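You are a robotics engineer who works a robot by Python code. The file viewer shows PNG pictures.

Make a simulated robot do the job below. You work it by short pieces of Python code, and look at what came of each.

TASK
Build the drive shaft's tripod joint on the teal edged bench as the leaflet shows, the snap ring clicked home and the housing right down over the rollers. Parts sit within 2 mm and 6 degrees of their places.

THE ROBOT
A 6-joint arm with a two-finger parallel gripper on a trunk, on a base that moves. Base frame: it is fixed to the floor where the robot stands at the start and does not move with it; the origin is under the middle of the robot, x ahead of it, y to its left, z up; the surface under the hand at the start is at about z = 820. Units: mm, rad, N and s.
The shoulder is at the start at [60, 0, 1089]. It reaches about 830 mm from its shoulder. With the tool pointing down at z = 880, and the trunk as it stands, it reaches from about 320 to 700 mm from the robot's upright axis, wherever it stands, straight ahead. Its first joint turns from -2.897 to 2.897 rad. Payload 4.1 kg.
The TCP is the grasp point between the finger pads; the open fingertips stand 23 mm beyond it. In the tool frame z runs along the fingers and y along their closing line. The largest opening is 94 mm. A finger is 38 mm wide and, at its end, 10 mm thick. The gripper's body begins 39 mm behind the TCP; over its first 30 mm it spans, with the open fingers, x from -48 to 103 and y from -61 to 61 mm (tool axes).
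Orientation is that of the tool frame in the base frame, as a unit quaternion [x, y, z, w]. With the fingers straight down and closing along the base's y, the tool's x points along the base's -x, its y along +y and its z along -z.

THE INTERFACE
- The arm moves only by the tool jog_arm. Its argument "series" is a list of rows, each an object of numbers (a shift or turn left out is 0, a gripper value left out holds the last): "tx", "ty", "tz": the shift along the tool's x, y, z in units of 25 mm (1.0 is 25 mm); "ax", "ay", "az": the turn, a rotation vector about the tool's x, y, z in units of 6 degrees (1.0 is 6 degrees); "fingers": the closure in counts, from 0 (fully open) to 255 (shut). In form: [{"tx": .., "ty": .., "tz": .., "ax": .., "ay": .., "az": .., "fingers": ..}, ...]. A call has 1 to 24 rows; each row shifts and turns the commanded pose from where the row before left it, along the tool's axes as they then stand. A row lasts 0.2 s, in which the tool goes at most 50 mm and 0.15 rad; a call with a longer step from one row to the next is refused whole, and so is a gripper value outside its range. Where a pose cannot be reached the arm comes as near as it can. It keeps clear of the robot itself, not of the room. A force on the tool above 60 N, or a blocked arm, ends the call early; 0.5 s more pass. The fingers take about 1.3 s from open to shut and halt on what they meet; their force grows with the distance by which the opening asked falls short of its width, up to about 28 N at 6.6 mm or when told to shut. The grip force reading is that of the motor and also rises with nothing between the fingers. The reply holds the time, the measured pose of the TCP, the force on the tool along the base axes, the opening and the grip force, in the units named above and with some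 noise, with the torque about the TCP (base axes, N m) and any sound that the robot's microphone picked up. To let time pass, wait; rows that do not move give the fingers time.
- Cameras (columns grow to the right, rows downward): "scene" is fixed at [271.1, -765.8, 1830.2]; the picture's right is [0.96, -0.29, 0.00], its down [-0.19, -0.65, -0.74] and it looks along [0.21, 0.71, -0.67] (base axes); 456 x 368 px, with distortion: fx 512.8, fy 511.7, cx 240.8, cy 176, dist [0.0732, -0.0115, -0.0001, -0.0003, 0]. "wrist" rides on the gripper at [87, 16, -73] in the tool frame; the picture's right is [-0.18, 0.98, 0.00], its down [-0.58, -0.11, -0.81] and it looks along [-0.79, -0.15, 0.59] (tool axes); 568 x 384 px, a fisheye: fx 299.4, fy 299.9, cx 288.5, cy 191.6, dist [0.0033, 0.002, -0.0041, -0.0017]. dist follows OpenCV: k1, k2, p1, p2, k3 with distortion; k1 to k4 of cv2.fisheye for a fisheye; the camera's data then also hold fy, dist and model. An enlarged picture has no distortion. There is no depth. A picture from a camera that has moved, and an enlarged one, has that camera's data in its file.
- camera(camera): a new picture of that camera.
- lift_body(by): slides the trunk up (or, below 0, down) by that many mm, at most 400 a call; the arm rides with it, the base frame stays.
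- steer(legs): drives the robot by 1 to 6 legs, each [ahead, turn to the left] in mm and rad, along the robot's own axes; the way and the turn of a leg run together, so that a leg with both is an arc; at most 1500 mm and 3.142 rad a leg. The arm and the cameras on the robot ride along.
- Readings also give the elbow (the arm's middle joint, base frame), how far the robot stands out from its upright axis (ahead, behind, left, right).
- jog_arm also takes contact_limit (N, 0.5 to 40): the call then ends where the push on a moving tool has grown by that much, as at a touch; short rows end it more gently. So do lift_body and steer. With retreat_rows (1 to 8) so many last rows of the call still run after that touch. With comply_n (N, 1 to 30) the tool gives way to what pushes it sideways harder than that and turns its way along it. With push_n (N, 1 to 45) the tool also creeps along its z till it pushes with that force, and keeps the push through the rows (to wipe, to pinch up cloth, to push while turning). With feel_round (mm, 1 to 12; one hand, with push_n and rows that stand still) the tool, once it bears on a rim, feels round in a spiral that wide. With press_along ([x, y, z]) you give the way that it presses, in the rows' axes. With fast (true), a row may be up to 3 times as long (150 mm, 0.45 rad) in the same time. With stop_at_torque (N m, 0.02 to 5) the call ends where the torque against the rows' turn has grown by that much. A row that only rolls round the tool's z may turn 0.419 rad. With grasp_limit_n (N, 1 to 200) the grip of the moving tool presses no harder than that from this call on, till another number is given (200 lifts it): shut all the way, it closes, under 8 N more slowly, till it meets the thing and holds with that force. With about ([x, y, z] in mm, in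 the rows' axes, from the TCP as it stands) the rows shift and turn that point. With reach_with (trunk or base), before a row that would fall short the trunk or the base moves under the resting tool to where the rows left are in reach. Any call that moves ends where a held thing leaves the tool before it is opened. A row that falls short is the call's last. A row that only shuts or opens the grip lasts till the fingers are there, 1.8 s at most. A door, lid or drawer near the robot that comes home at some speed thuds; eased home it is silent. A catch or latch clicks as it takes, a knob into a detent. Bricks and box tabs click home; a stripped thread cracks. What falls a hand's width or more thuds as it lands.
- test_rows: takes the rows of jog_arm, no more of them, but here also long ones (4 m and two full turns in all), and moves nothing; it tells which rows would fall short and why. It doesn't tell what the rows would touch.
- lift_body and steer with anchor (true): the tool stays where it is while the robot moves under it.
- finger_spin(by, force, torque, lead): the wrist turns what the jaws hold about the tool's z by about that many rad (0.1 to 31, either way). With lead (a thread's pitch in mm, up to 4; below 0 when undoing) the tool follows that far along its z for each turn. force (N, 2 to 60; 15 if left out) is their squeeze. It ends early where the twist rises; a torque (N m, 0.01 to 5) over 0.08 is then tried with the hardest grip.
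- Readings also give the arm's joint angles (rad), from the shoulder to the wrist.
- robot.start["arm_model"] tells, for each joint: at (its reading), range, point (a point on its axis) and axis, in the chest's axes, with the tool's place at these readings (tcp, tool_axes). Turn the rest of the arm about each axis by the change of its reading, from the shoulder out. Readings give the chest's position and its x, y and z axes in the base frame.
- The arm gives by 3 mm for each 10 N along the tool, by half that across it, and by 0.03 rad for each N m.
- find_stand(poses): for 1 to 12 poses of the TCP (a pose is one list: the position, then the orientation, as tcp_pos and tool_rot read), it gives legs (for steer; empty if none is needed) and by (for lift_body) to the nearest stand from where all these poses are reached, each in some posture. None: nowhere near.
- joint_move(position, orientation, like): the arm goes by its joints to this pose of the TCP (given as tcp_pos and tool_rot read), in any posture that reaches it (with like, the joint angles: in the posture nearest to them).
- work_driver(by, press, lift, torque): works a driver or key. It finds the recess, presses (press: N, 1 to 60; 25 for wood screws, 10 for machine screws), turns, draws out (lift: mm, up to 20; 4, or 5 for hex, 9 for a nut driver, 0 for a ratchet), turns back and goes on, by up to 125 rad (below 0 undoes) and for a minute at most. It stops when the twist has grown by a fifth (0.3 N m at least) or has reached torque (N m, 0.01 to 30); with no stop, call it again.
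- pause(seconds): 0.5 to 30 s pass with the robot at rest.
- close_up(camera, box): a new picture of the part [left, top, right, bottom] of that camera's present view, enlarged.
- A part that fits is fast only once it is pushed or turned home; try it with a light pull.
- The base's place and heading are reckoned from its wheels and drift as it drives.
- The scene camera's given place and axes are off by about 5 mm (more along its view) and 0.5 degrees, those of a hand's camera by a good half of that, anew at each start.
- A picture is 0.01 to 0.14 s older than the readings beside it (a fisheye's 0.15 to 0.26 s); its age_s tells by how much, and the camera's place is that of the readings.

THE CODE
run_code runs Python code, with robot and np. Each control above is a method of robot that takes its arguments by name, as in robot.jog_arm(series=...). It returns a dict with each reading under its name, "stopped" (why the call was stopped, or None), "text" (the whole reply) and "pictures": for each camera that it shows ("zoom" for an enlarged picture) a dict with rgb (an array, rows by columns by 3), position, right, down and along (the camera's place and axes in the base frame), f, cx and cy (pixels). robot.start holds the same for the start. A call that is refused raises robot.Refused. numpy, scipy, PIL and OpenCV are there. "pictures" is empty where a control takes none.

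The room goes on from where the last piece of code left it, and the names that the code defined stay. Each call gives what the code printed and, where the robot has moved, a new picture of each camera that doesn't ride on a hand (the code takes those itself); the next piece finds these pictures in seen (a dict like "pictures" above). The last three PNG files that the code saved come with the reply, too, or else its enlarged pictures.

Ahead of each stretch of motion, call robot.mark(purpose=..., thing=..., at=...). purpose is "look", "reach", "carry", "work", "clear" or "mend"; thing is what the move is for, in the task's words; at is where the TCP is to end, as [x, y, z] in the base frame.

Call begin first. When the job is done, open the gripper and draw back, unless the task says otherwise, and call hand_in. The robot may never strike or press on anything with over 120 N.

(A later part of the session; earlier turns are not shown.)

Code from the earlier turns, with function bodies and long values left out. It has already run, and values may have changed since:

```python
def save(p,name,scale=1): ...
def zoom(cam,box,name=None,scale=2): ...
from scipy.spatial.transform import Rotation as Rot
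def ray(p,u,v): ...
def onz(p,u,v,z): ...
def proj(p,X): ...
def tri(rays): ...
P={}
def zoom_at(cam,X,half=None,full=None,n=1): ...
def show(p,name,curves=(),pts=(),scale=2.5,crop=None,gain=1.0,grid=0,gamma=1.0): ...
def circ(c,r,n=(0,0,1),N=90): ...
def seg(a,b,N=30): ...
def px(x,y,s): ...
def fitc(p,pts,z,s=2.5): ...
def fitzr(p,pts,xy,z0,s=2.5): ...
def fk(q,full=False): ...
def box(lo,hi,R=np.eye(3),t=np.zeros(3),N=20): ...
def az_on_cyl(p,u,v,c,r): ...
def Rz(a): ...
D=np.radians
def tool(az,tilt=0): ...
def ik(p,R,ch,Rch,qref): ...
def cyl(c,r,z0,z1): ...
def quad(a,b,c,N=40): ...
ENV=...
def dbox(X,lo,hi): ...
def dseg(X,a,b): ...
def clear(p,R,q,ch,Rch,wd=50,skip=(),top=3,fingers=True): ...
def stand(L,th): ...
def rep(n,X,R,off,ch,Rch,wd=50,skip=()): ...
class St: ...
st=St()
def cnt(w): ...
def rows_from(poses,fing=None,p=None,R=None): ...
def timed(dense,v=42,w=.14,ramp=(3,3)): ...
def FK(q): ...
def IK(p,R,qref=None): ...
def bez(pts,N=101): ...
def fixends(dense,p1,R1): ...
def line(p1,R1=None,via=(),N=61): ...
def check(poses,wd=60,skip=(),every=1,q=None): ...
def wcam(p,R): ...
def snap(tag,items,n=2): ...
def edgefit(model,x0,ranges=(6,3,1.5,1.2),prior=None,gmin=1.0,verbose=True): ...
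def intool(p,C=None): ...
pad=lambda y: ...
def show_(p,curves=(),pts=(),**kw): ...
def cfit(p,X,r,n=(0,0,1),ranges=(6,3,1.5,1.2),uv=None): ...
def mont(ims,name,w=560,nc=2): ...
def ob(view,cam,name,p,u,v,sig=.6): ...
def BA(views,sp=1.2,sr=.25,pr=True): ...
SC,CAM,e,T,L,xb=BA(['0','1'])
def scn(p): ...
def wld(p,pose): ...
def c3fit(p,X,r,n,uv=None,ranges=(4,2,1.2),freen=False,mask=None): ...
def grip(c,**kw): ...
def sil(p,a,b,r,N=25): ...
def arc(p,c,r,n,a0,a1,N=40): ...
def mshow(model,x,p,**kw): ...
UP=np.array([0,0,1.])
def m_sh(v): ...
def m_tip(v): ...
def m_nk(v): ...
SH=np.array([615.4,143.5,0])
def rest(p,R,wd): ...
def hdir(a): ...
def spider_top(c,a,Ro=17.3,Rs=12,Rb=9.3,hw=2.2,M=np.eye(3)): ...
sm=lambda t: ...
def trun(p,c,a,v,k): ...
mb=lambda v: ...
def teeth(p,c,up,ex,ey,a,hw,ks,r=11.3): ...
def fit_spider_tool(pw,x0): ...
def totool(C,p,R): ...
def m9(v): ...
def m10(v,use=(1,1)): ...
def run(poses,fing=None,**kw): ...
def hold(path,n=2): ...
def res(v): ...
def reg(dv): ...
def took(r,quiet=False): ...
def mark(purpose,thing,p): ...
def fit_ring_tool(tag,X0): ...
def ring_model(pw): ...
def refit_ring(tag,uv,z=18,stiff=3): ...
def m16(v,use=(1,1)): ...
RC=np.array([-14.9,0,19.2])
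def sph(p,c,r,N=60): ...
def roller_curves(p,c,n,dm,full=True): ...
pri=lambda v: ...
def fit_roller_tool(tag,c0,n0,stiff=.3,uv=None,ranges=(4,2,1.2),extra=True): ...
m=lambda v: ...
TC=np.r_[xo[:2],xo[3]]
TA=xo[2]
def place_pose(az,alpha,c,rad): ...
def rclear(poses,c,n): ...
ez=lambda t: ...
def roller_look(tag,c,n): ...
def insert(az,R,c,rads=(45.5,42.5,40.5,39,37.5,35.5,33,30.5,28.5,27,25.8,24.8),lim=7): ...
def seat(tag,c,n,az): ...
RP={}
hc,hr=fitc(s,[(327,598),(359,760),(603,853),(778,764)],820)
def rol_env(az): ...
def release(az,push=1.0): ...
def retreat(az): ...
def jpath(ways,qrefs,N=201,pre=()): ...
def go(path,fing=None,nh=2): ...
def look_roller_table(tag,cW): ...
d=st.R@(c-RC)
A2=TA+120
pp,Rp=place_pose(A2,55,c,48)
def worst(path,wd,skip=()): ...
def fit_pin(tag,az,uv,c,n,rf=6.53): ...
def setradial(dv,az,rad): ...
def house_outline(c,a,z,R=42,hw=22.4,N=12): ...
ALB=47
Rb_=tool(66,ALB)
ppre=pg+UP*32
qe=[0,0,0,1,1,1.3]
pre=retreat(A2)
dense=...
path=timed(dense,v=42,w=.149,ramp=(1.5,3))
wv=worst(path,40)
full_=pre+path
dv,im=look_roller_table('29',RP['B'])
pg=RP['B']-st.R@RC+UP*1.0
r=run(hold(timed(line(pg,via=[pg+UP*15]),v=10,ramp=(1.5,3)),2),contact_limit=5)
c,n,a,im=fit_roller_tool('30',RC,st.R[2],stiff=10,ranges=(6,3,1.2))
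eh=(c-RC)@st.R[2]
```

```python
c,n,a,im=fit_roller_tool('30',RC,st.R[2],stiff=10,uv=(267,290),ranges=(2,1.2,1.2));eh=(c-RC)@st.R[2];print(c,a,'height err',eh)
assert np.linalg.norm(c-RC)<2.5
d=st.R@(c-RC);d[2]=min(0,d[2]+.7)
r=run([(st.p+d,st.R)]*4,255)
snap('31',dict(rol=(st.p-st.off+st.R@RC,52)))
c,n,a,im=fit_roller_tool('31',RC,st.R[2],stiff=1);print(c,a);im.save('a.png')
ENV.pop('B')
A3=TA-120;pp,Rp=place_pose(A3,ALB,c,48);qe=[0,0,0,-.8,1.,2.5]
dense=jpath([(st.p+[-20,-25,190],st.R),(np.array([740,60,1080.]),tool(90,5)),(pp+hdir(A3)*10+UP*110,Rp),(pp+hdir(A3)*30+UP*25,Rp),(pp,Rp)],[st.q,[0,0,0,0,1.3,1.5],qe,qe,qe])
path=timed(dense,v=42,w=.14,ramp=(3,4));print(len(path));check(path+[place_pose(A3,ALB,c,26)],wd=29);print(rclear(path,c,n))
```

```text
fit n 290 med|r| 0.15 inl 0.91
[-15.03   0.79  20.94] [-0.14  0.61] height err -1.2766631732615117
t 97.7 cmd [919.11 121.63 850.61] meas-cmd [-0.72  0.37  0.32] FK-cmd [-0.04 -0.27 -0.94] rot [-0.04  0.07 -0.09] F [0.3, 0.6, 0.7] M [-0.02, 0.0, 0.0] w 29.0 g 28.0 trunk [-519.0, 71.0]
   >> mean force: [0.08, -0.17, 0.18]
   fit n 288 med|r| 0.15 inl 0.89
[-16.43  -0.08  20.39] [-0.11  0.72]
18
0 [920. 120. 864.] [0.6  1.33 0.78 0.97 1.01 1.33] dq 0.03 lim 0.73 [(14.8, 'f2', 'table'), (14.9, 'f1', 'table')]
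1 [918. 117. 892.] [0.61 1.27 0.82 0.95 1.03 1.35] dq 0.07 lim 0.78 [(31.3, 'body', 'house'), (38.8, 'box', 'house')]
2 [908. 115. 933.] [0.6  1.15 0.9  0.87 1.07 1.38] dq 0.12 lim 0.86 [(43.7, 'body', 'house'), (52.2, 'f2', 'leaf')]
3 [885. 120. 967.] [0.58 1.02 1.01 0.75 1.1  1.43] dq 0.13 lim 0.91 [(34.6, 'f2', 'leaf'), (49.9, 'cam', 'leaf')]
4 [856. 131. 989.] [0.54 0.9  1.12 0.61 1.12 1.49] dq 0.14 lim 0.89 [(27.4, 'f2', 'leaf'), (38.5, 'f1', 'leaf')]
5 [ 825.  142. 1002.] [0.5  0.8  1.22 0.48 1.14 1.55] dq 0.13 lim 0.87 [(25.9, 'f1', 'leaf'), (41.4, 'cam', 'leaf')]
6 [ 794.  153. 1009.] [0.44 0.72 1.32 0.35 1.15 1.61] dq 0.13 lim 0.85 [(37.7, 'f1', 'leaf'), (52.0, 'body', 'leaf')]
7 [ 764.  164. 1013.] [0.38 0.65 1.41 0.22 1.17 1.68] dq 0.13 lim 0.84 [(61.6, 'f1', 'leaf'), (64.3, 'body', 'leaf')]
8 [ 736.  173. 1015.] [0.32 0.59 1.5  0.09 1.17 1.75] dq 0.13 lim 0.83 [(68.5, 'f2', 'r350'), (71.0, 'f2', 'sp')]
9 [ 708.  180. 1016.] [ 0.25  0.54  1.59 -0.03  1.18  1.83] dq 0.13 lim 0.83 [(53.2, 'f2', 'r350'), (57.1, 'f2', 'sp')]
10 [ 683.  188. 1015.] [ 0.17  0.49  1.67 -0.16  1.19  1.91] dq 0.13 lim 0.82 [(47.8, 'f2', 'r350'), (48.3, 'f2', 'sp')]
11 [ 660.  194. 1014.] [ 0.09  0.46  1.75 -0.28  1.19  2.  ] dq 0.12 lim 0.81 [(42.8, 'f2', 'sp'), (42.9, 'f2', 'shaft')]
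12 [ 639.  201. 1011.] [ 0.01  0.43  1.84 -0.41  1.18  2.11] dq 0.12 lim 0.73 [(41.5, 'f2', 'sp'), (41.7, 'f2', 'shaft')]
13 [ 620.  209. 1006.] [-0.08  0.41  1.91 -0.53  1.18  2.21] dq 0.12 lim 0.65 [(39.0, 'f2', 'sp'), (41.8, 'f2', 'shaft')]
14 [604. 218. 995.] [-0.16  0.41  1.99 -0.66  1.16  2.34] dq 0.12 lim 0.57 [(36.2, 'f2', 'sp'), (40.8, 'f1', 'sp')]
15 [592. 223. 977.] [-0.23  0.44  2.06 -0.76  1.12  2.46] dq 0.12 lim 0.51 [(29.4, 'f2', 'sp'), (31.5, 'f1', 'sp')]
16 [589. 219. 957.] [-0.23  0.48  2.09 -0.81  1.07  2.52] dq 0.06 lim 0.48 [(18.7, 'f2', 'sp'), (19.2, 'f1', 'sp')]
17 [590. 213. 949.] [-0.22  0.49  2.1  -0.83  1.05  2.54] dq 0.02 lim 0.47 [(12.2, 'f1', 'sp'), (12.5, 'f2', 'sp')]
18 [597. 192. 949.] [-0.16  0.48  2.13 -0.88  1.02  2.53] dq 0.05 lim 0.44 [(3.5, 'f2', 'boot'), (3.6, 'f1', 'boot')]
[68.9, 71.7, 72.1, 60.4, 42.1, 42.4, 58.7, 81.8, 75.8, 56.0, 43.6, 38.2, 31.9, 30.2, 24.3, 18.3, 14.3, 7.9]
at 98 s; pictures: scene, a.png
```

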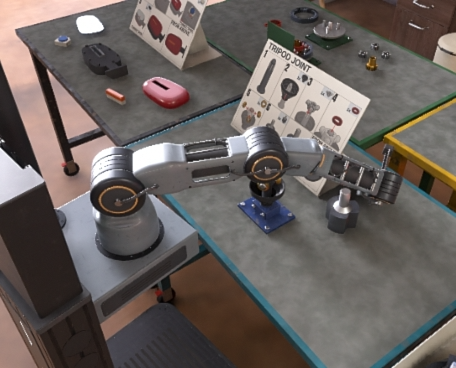

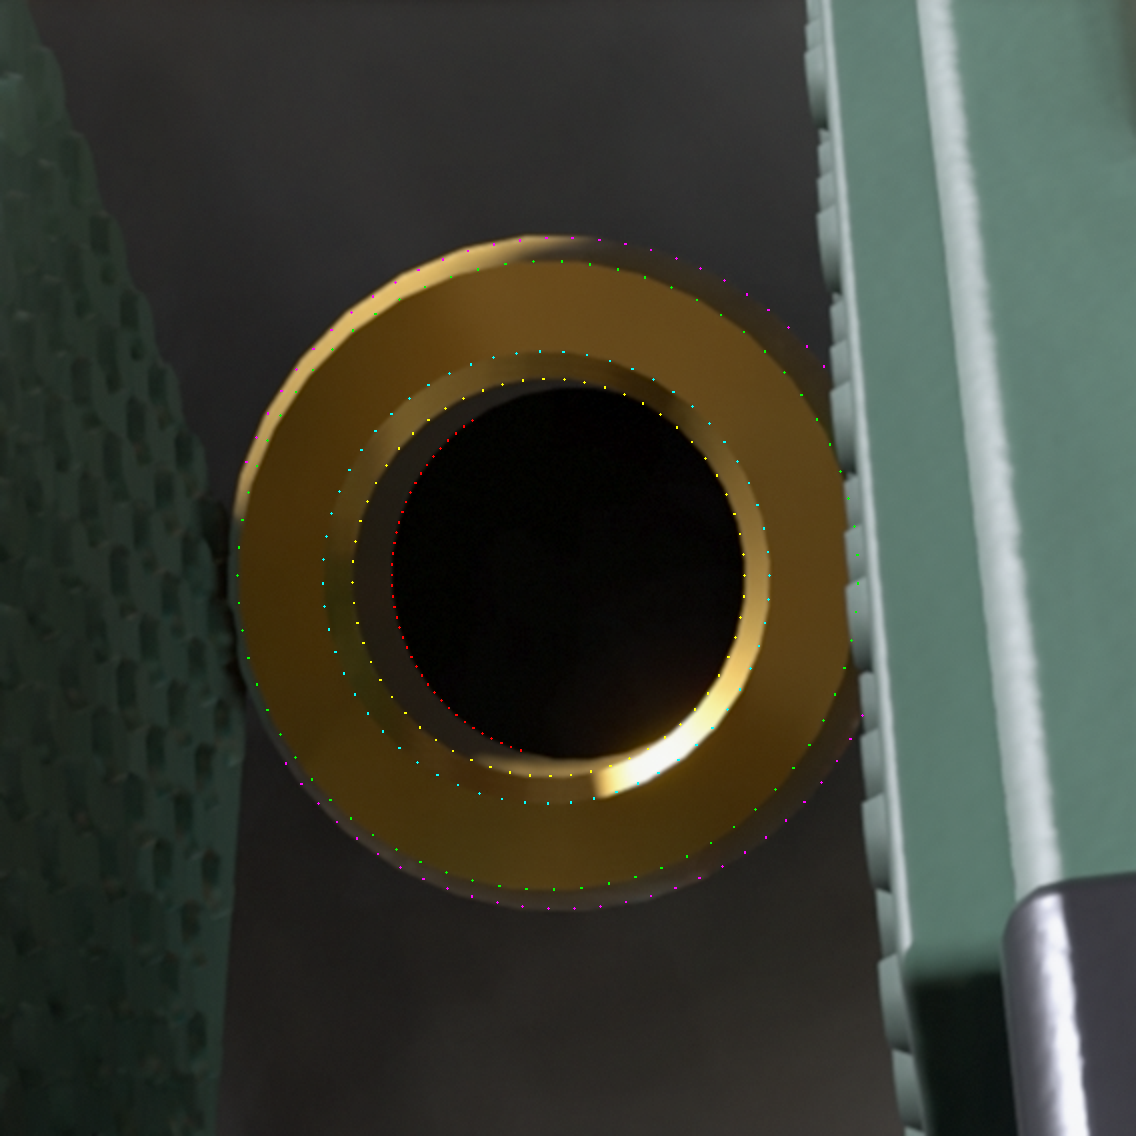

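```python
dense=jpath([(st.p+[-20,-45,200],st.R),(np.array([730,40,1090.]),tool(90,5)),(pp+hdir(A3)*10+UP*115,Rp),(pp+hdir(A3)*30+UP*25,Rp),(pp,Rp)],[st.q,[0,0,0,0,1.3,1.5],qe,qe,qe])
path=timed(dense,v=38,w=.13,ramp=(3,4));wv=worst(path,29);rc_=rclear(path,c,n);print(len(path),wv[0],rc_);assert wv[0].min()>10 and min(rc_)>6
mark('carry','roller',place_pose(A3,ALB,c,26.5)[0])
r=go(path)
c32,n32,im=roller_look('32',c,n)
show(wld(P['w32_rol'],(st.p,st.R)),'a.png',[circ(TC+hdir(A3)*33.5,6.5,hdir(A3)),circ(SH+UP*961.3,14.5)],scale=2,gamma=.8)
show(scn(P['s32']),'b.png',[circ(st.p+st.R@(c32-n32*6.35),13.56,hdir(A3))],gamma=.8)
```

```text
20 [13.  32.1 38.8 49.8 40.9 43.4 40.8 48.9 68.6 74.4 59.6 52.6 48.  44.6 42.6 39.3 36.1 27.4 18.  12.2] [69.7, 74.5, 79.5, 79.4, 63.9, 55.1, 58.4, 71.5, 89.3, 81.3, 62.2, 48.4, 41.1, 36.1, 31.8, 30.3, 23.6, 17.7, 13.7, 7.9]
t 102.2 cmd [589.95 212.82 948.63] meas-cmd [ 0.54 -0.32 -0.5 ] FK-cmd [ 0.13 -1.4  -1.78] rot [-0.15  0.02 -0.25] F [0.1, -0.7, 0.6] M [0.03, -0.02, 0.01] w 29.0 g 28.1 trunk [-519.0, 71.0]
   >> mean force: [0.41, 0.03, -0.42]
   fit n 288 med|r| 0.21 inl 0.81
roller in tool [-16.25  -0.08  20.25] [0.34 0.15] axis in world [-0.33  0.95 -0.  ]
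at 102 s; pictures: scene, a.png, b.png
```

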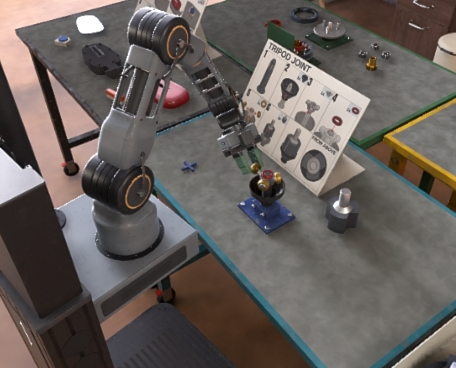

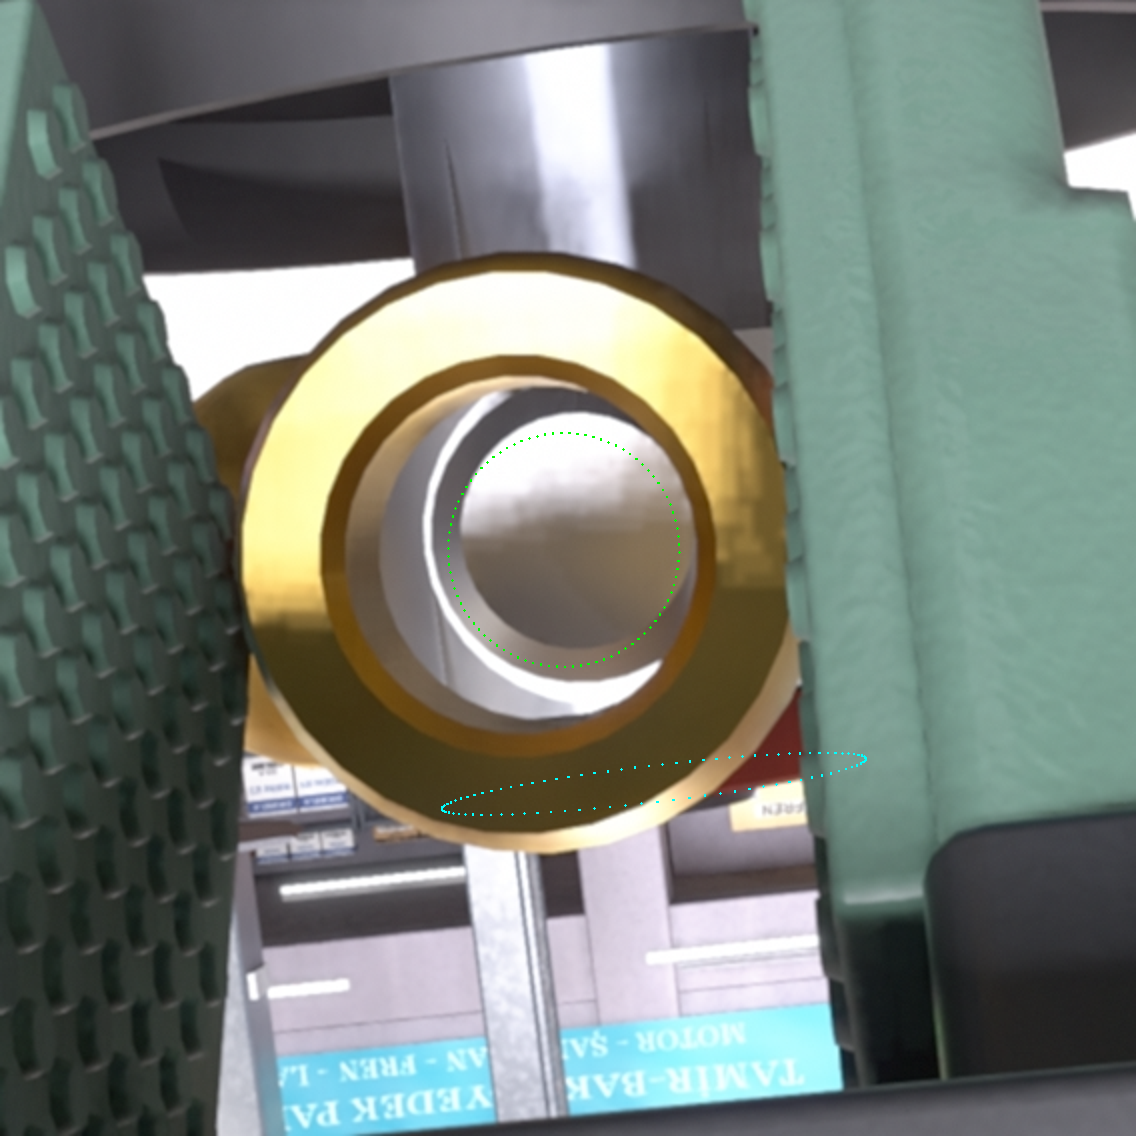

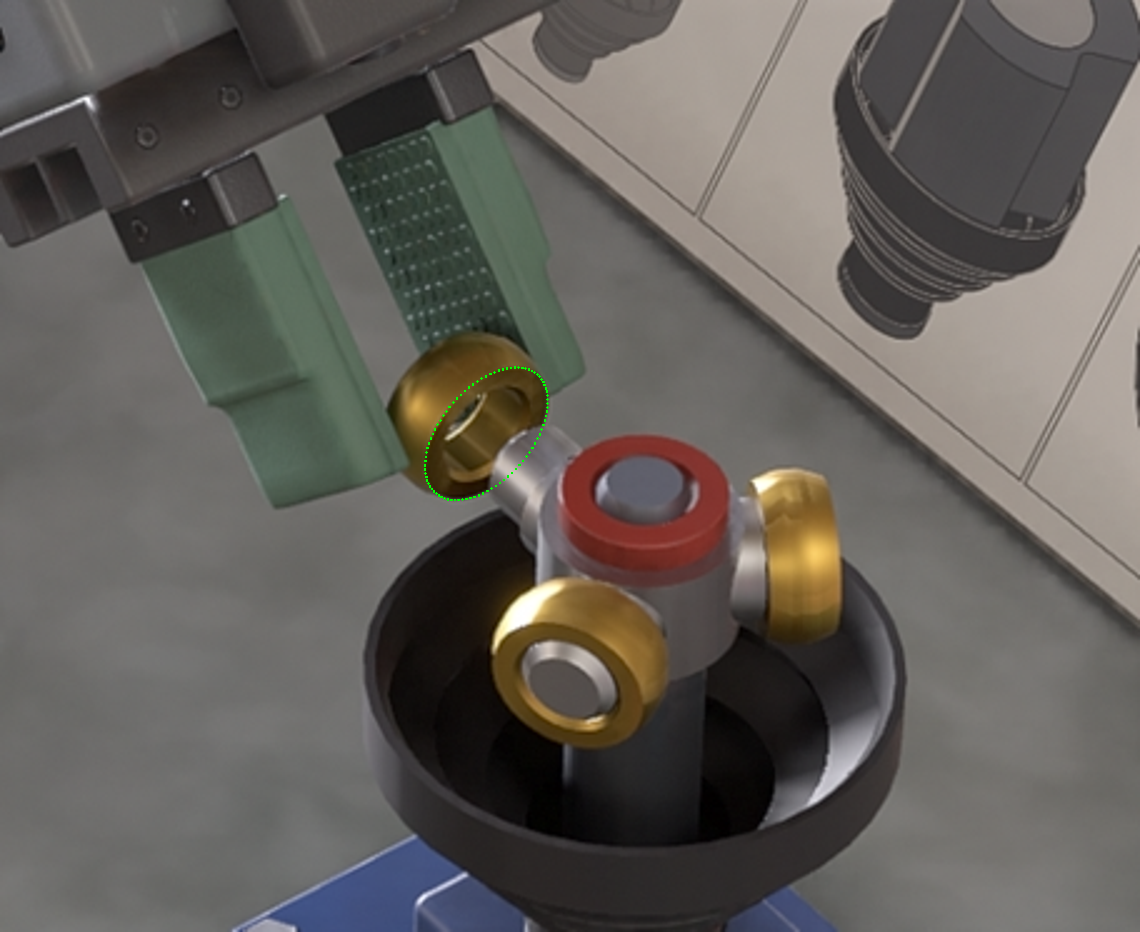

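```python
dv,im=fit_pin('32',A3,px(577,530,2),c32,n32);print('true-cmd',dv,'radial',dv@hdir(A3))
dv=setradial(dv,A3,-.6);print(dv);assert np.abs(dv).max()<2.5
reg(dv)
r=insert(A3,st.R,c32,rads=(45.5,42.5,40.5,39,37.5,35.5,33,30.5,28.5,27,25.8,25))
c33,n33,im=roller_look('33',c32,n32);seat('33',c33,n33,A3)
im.save('a.png');show(P['s33'],'b.png',gamma=.8)
```

```text
fit n 55 med|r| 0.06 inl 0.98
true-cmd [-0.68 -0.91  1.01] radial -0.6190278827745512
[-0.69 -0.89  1.01]
t 104.8 cmd [597.87 190.98 948.65] meas-cmd [-1.17  0.23 -0.6 ] FK-cmd [ 0.29 -0.04 -1.19] rot [-0.05  0.09 -0.36] F [-1.2, 2.2, -1.2] M [0.05, -0.01, -0.04] w 29.0 g 28.1 trunk [-519.0, 71.0]
   fit n 279 med|r| 0.26 inl 0.80
roller in tool [-16.38  -0.04  20.3 ] [ 0.91 -0.43] axis in world [-0.33  0.94 -0.02]
   fit n 70 med|r| 0.06 inl 1.00
pin end beyond roller centre 7.35967767554481 lateral 0.3247179701875487
at 105 s; pictures: scene, a.png, b.png
```

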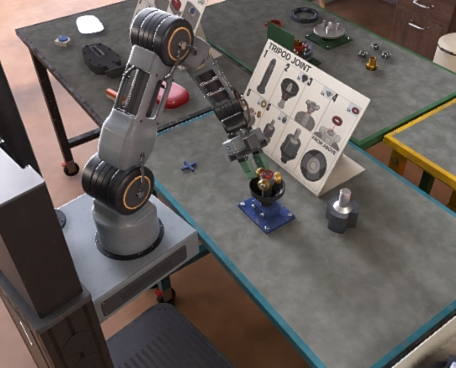

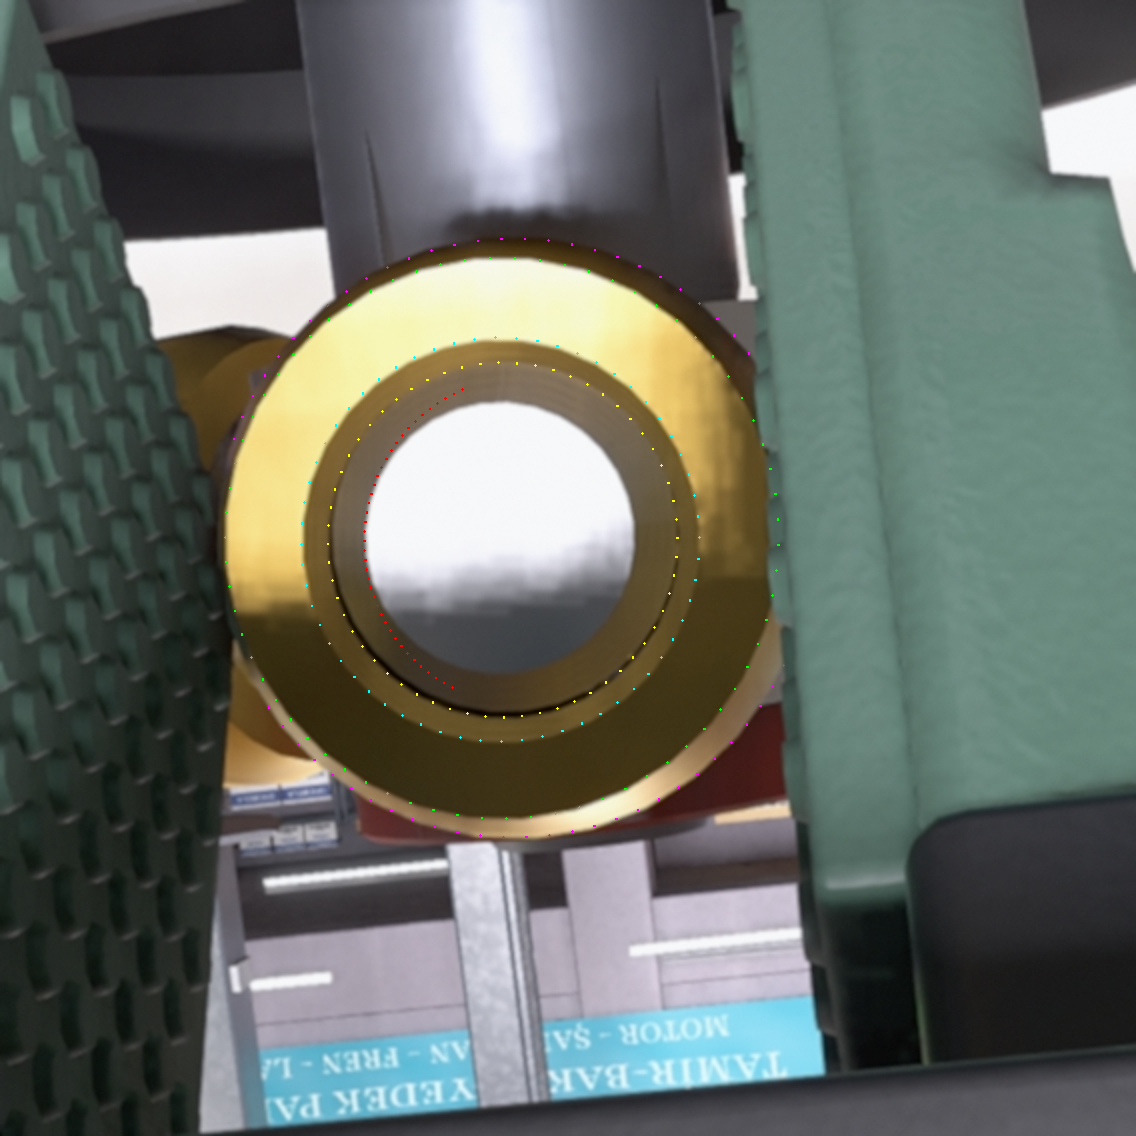

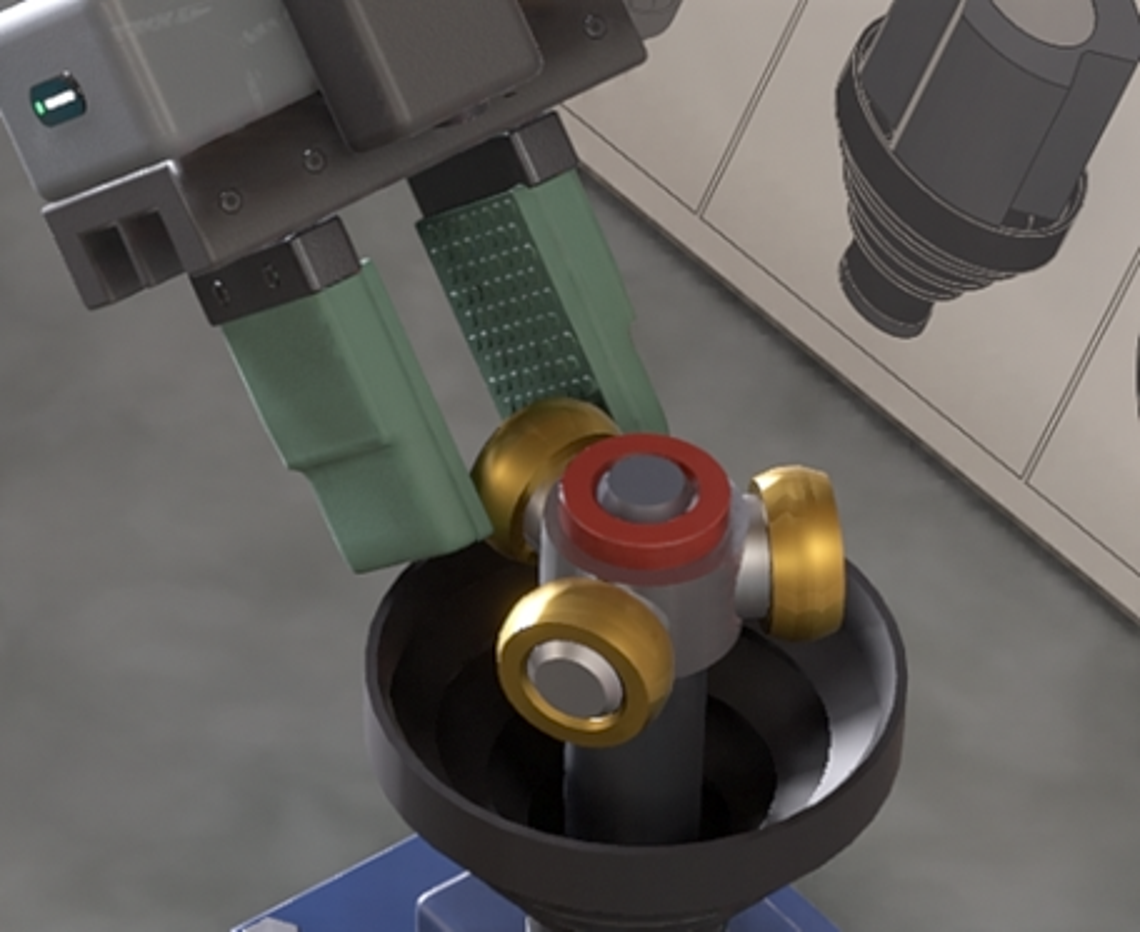

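```python
s=scn(P['s0_house'])
def house_top(p,c,a,R,hw,zs=56.1,rs=11.32,M=np.eye(3),vis=None):
    o=[]
    for C in house_outline([0,0],a,0,R,hw,10)+[circ([0,0,0],24,N=60)]:
        W=C@M.T+c;cam=(np.array(p['position'])-c)@M;ok=np.hypot(C[:,0],C[:,1])>(23 if len(C)==60 else 29)
        for z in np.linspace(3,56,15):
            Q=C+(cam-C)*(z/cam[2]);ok&=np.hypot(Q[:,0],Q[:,1])>max(14.5,24-z*1.05)
        o.append((p,W,ok if vis is None else ok&vis(W)))
    return o
m=lambda v:house_top(s,np.r_[v[:2],877.35],v[2],v[3],v[4])+[(s,circ(np.r_[v[:2],v[5]],11.32),None)]
xh=edgefit(m,[*hc[:2],-15.7,41.8,22.3,933.5],(2,1.2,1.2));print(xh)
release(A3);ENV['r110']=rol_env(A3)
HC=np.r_[xh[:2],877.35];Rh=tool(160);pg=np.r_[HC[:2],915]-Rh@[-3,0,0];ppre=pg+UP*58
pre=retreat(A3);qe=[0,0,0,0,1.3,.5]
dense=jpath([(pre[-1][0]+[0,5,70],st.R),(ppre+[-60,40,90],tool(150,-5)),(ppre+UP*30,Rh),(ppre,Rh)],[st.q,qe,qe,qe],pre=pre)
path=pre+timed(dense,v=38,w=.13,ramp=(1.5,4));wv=worst(path,40);print(len(path),wv);assert wv[0][2:].min()>12
mark('reach','housing',pg)
r=go(path)
full=snap('34',dict(h=(HC-st.off+UP*15,100)))
P['s34_sh']=zoom_at('scene',SH+UP*940,n=4);P['s34']=zoom_at('scene',HC+UP*55,n=2)
show(wld(P['w34_h'],(st.p,st.R)),'a.png',house_outline(HC,xh[2],877.35,xh[3],xh[4])+[circ(HC+UP*56.1,11.3)],scale=2,gamma=.8);show(P['s34_sh'],'b.png');show(scn(P['s34']),'c.png',[box([-18.75,-30,-23],[18.75,-20.5,23],st.R,st.p)])
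```

```text
fit n 234 med|r| 0.13 inl 0.95
[792.5   52.61 -15.51  41.94  22.49 933.53]
t 105.9 cmd [597.73 191.21 948.57] meas-cmd [-1.13 -0.1  -0.03] FK-cmd [-0.03 -0.42 -0.47] rot [0.1  0.08 0.  ] F [0.0, 1.6, -0.3] M [-0.02, 0.02, -0.02] w 39.9 g 0.1 trunk [-519.0, 71.0]
   >> mean force: [0.06, 0.3, 0.04]
15 [[ 5.5  11.9  20.6  23.7  27.6  31.7  35.5  41.8  49.2  65.5  74.9  54.4  39.4  25.5  17.4 ]
 [ 0.44  0.45  0.48  0.54  0.59  0.65  0.71  0.77  0.83  0.9   0.95  0.96  0.97  0.98  1.  ]]
t 109.4 cmd [789.69  53.64 973.  ] meas-cmd [-1.79 -1.33 -0.96] FK-cmd [-0.08 -1.16 -0.47] rot [-0.25 -0.07 -0.04] F [-0.6, 0.2, -0.2] M [0.01, -0.01, -0.01] w 39.9 g 0.0 trunk [-519.0, 71.0]
   >> mean force: [-0.07, -0.35, -0.07]
at 109 s; pictures: scene, a.png, b.png, c.png
```

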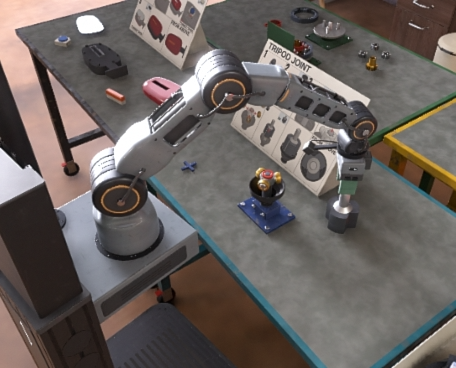

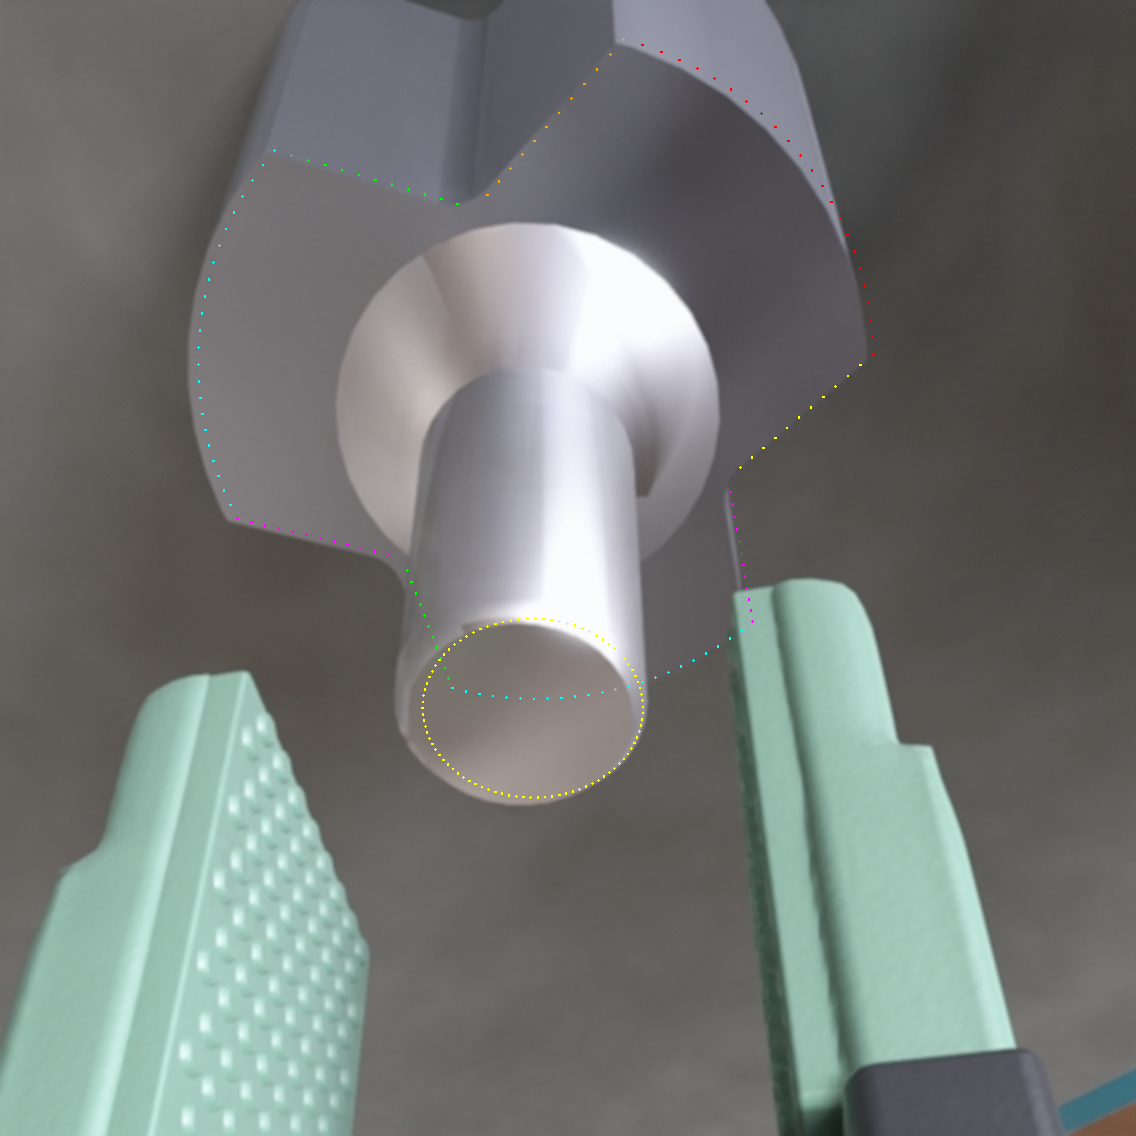

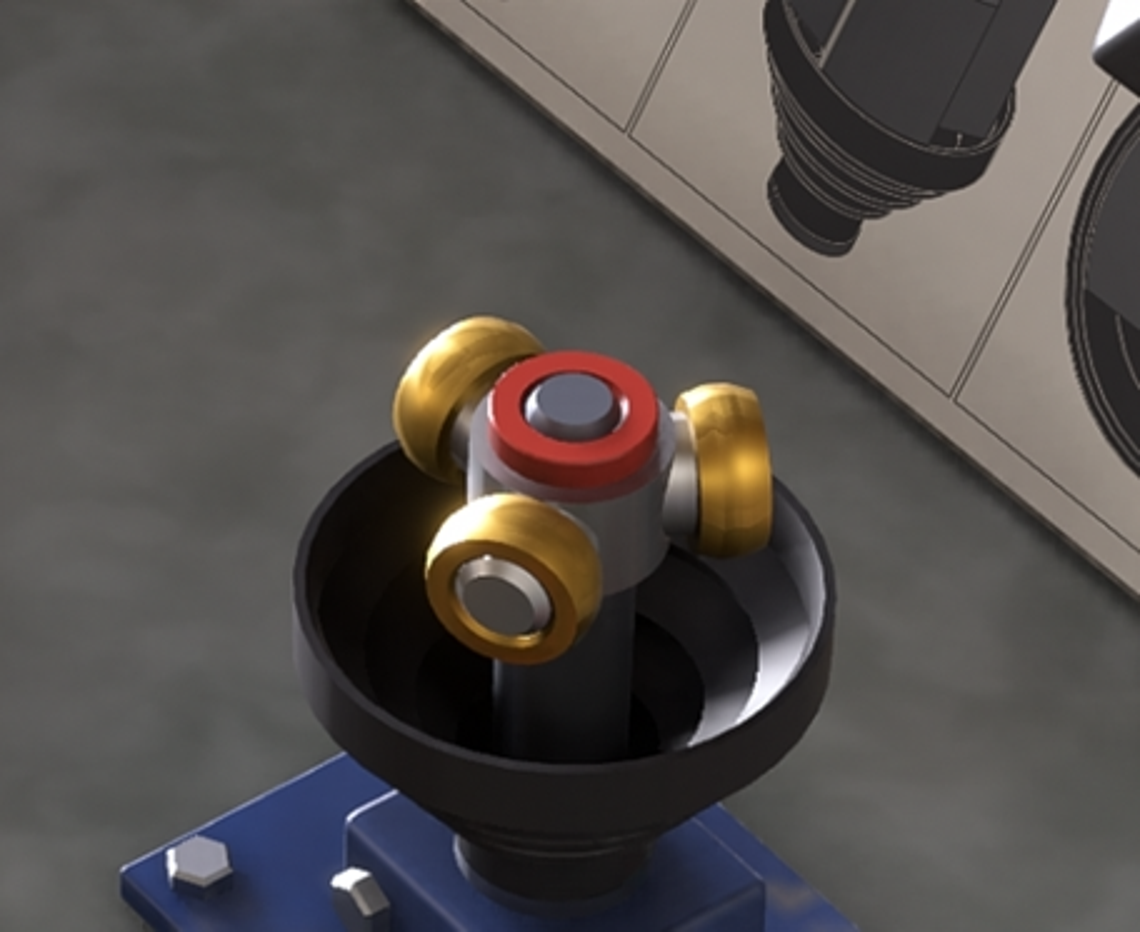

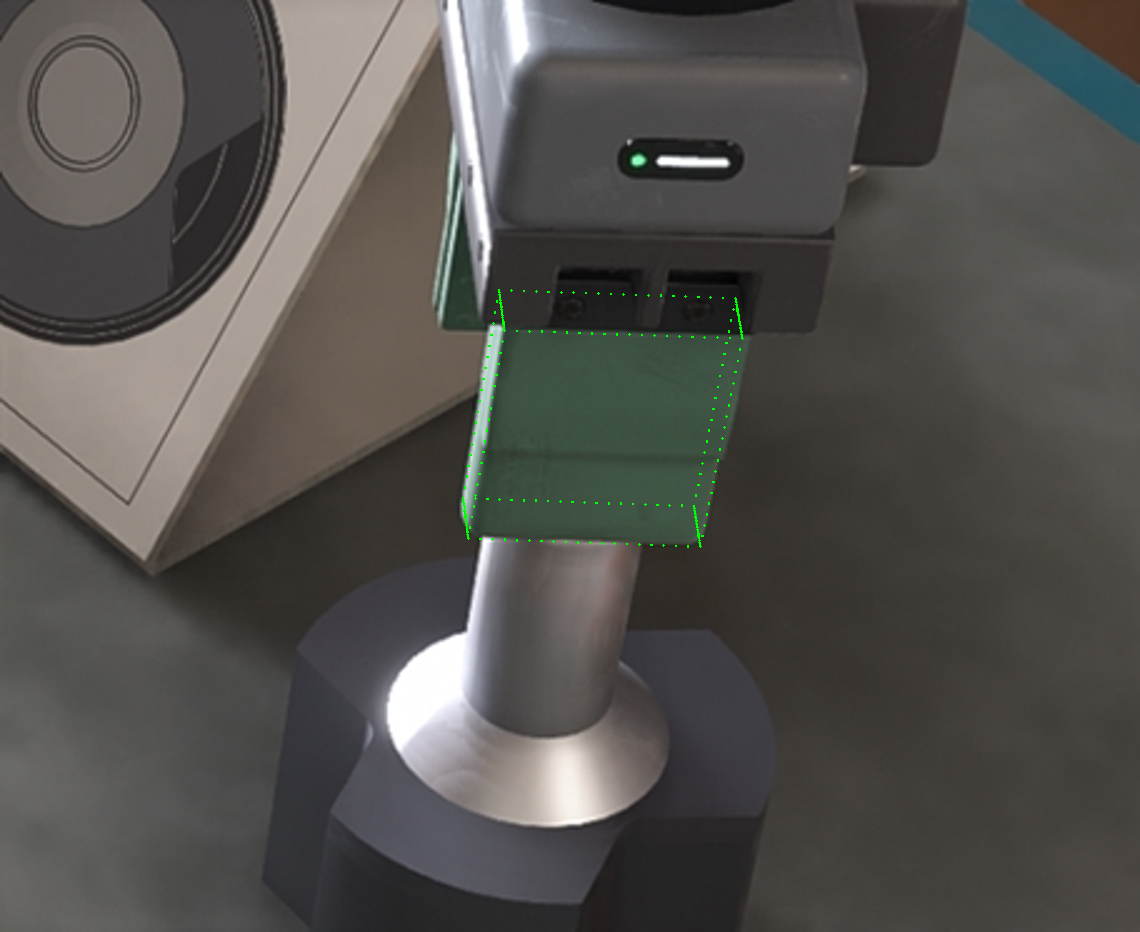

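```python
pw=wld(P['w34_h'],(st.p,st.R))
m=lambda v:house_top(pw,v[:3],v[3],xh[3],xh[4])+[(pw,arc(pw,v[:3]+UP*56.2,11.32,UP,-100,100),None)]
x34=edgefit(m,[*(HC-st.R@[.3,1.1,0]),xh[2]],(3,1.5,1.2));print(x34,HC-x34[:3])
reg(HC-x34[:3]);pg=np.r_[HC[:2],915]-Rh@[-2,0,0]
r=run(timed(line(pg,via=[pg+UP*45]),v=18,ramp=(2,4)))
r=run([(st.p,st.R)]*4,255)
def fit_house_tool(tag,x0,stiff=.5):
    pw=wld(P[f'w{tag}_h'],(np.zeros(3),tool(180)))
    def m(v):
        M=Rot.from_rotvec(D([v[4],v[5],0])).as_matrix();n=M[:,2];c=v[:3]
        return house_top(pw,c,v[3],xh[3],xh[4],M=M,vis=lambda W:(W[:,0]<-10))+[(pw,arc(pw,c+n*56.2,11.32,n,-60,60),None)]+[(pw,C,None) for C in sil(pw,c+n*13,c+n*50,12.95)]
    x=edgefit(m,x0,(4,2,1.2),prior=lambda v:v[4:]*stiff);return x,mshow(m,x,pw,scale=2,gamma=.8)
snap('35',dict(h=(st.p-st.off+st.R@[5,0,33],125)))
x35,im=fit_house_tool('35',[2,0,-37.6,xh[2]+20,0,0],stiff=10);print(x35);im.save('a.png')
s=scn(P['s34_sh'])
def m_rol(v,s):
    c=np.r_[v[:2],TC[2]];o=[(s,arc(s,c+UP*11,17.45,UP,-20,75,40),None),(s,arc(s,c-UP*11,17.45,UP,25,70,20),None),(s,circ(c+hdir(v[2])*33.5,6.5,hdir(v[2]),40),None)]
    for k,q in zip((0,120,240),v[3:6]):
        d=hdir(v[2]+k);cc=c+d*q-UP*.15;S=sph(s,cc,15,80);ok=np.abs((S-cc)@d)<5.8
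        o.append((s,S,ok&((k!=240)|(proj(s,S)[:,0]<205))))
        if k==0:o+=[(s,circ(cc+d*6.35,13.56,d,50),None)]
        if k==120:o+=[(s,arc(s,cc+d*6.35,13.56,d,-70,70),None),(s,arc(s,cc-d*6.35,13.56,d,-60,60),None)]
        if k==240:o+=[(s,arc(s,cc+d*6.35,13.56,d,-50,50),None)]
    return o
m=lambda v:m_rol(v,s);xo=edgefit(m,[615.4,143.3,230.5,26.5,26.5,26.5],(2,1.2));print('spider xy, angle, roller radii',xo)
mshow(m,xo,s,crop=[140,110,330,290]).save('b.png')
```

```text
fit n 170 med|r| 0.15 inl 0.85
[791.82  51.67 878.38 -15.92] [ 0.69  0.94 -1.03]
t 110.9 cmd [790.62  53.3  915.  ] meas-cmd [-0.94 -2.05  1.11] FK-cmd [-0.3  -1.16  0.04] rot [-0.21  0.15 -0.04] F [1.0, 0.2, 0.1] M [-0.02, 0.01, -0.01] w 39.9 g 0.1 trunk [-519.0, 71.0]
t 112.9 cmd [790.62  53.3  915.  ] meas-cmd [-1.04 -2.35  1.11] FK-cmd [-0.83 -0.84 -0.53] rot [-0.13 -0.09  0.08] F [-0.3, -1.1, 0.5] M [0.16, 0.13, -0.03] w 25.8 g 28.5 trunk [-519.0, 71.0]
   >> mean force: [-0.3, -0.61, -0.09]
   fit n 154 med|r| 0.15 inl 0.80
[  2.16  -0.2  -39.52   4.26  -0.08   0.  ]
   fit n 334 med|r| 0.20 inl 0.86
spider xy, angle, roller radii [615.2  142.87 229.84  26.02  25.85  25.74]
at 113 s; pictures: scene, a.png, b.png
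```

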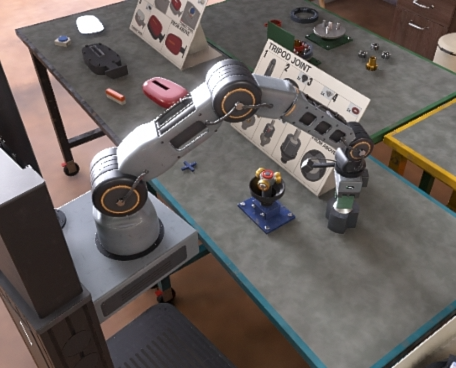

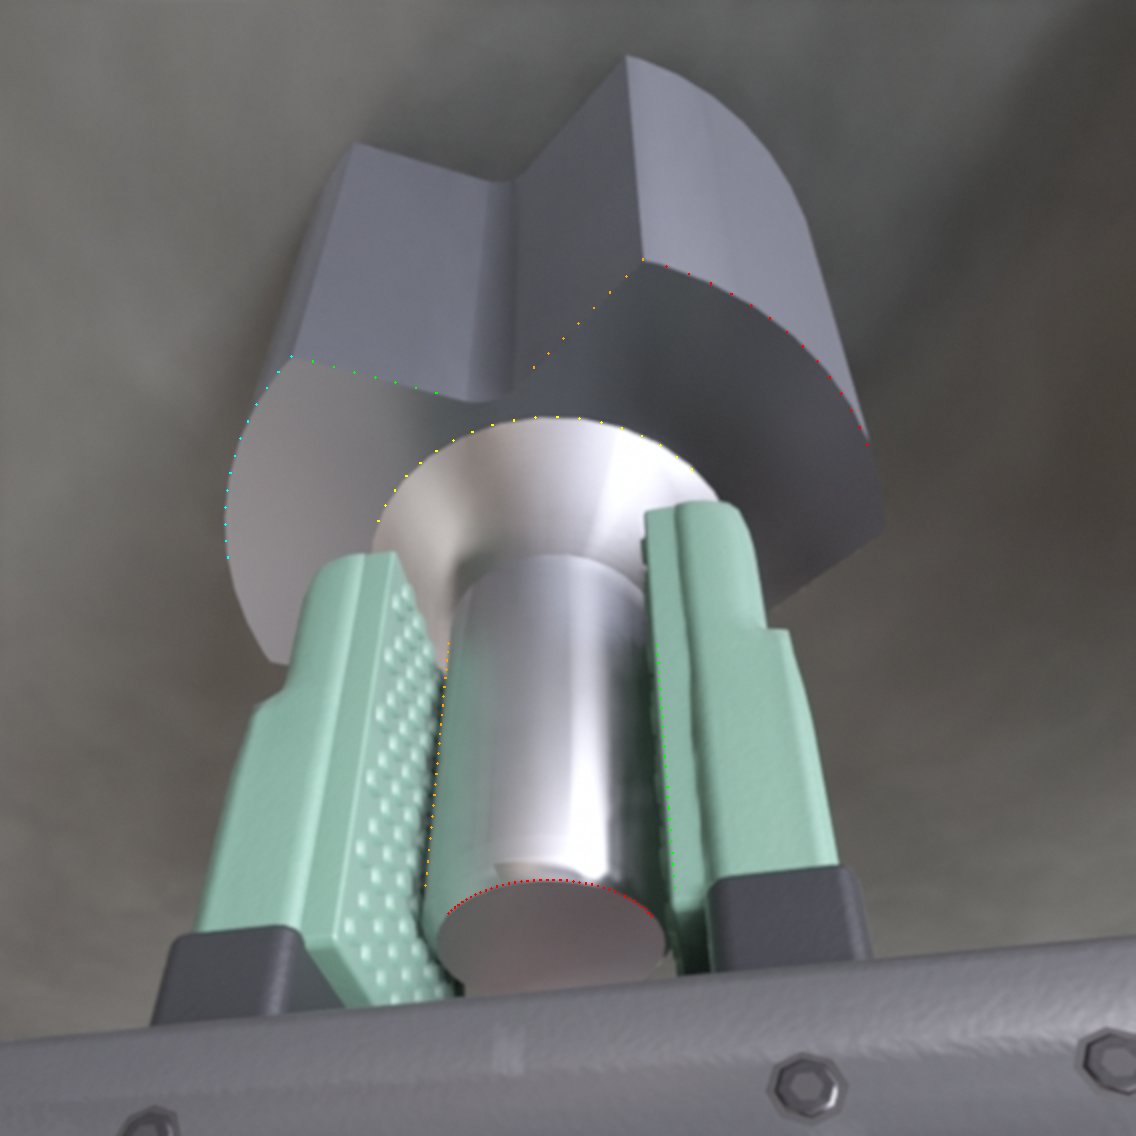

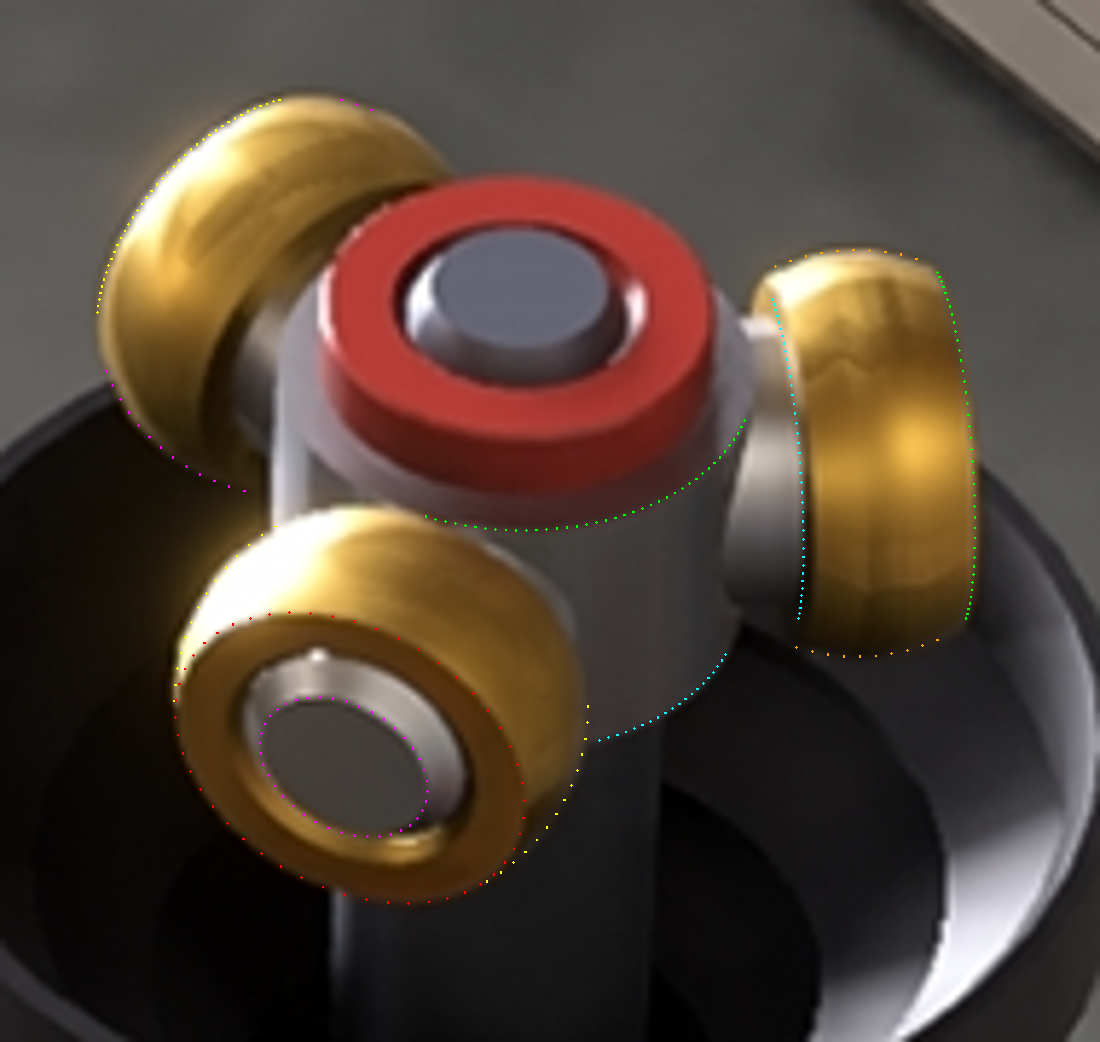

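```python
ENV.pop('house')
hb=np.array([-x35[0],x35[1],39+57.35]);Rp=tool(349.9-180-x35[3]);AX=np.array([615.3,143.2,0]);pp=AX+UP*977-Rp@hb
dense=line(pp,Rp,via=[st.p+UP*120,st.p+[-20,10,205],pp+[30,-15,30]])
path=timed(dense,v=28,ramp=(5,5))
HP=np.vstack([circ(hb-[0,0,z],42,N=36) for z in(0,20,40,57)]+[circ(hb,25,N=18)]);E_=np.vstack([ENV[k] for k in ENV])
hcl=[round(float(np.linalg.norm((p+HP@R.T)[:,None]-E_[None,::2],axis=2).min())) for p,R in path];print(len(path),hcl,worst(path,26)[0]);assert min(hcl)>14
mark('carry','housing',AX+UP*915-Rp@hb)
r=go(path,nh=3)
full=snap('36',dict(h=(st.p-st.off+st.R@[5,0,33],125),gap=(st.p-st.off+st.R@[15,0,100],60),LR=(L['LR']-st.off,40)))
x36,im=fit_house_tool('36',x35);print(x36)
P['s36']=zoom_at('scene',SH+UP*985,n=3)
mont([show_(full,scale=1),im,show_(P['w36_gap'],scale=1,gamma=.6),show_(wld(P['w36_LR'],(st.p,st.R)),pts=[L['LR']],scale=1)],'a.png',568)
show(scn(P['s36']),'b.png',house_outline(AX,349.9,974,xh[3],xh[4]),gamma=.7)
```

```text
16 [68, 69, 71, 74, 79, 84, 89, 79, 63, 48, 39, 33, 28, 23, 19, 18] [ 62.8  70.1  82.3  98.8 108.7 117.8 129.1 130.2 125.6 119.9 114.6 107.6 101.6  96.   90.7  87.4]
t 116.8 cmd [ 613.25  143.93 1073.35] meas-cmd [0.03 0.12 0.26] FK-cmd [ 1.2  -0.17 -0.63] rot [-0.11  0.01 -0.24] F [0.1, 0.3, -11.8] M [-0.01, 0.03, 0.0] w 25.8 g 28.1 trunk [-519.0, 71.0]
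   >> mean force: [-0.17, 0.24, -11.77]
   fit n 155 med|r| 0.15 inl 0.81
[  2.2   -0.29 -39.72   4.33  -0.14   0.18]
at 117 s; pictures: scene, a.png, b.png
```

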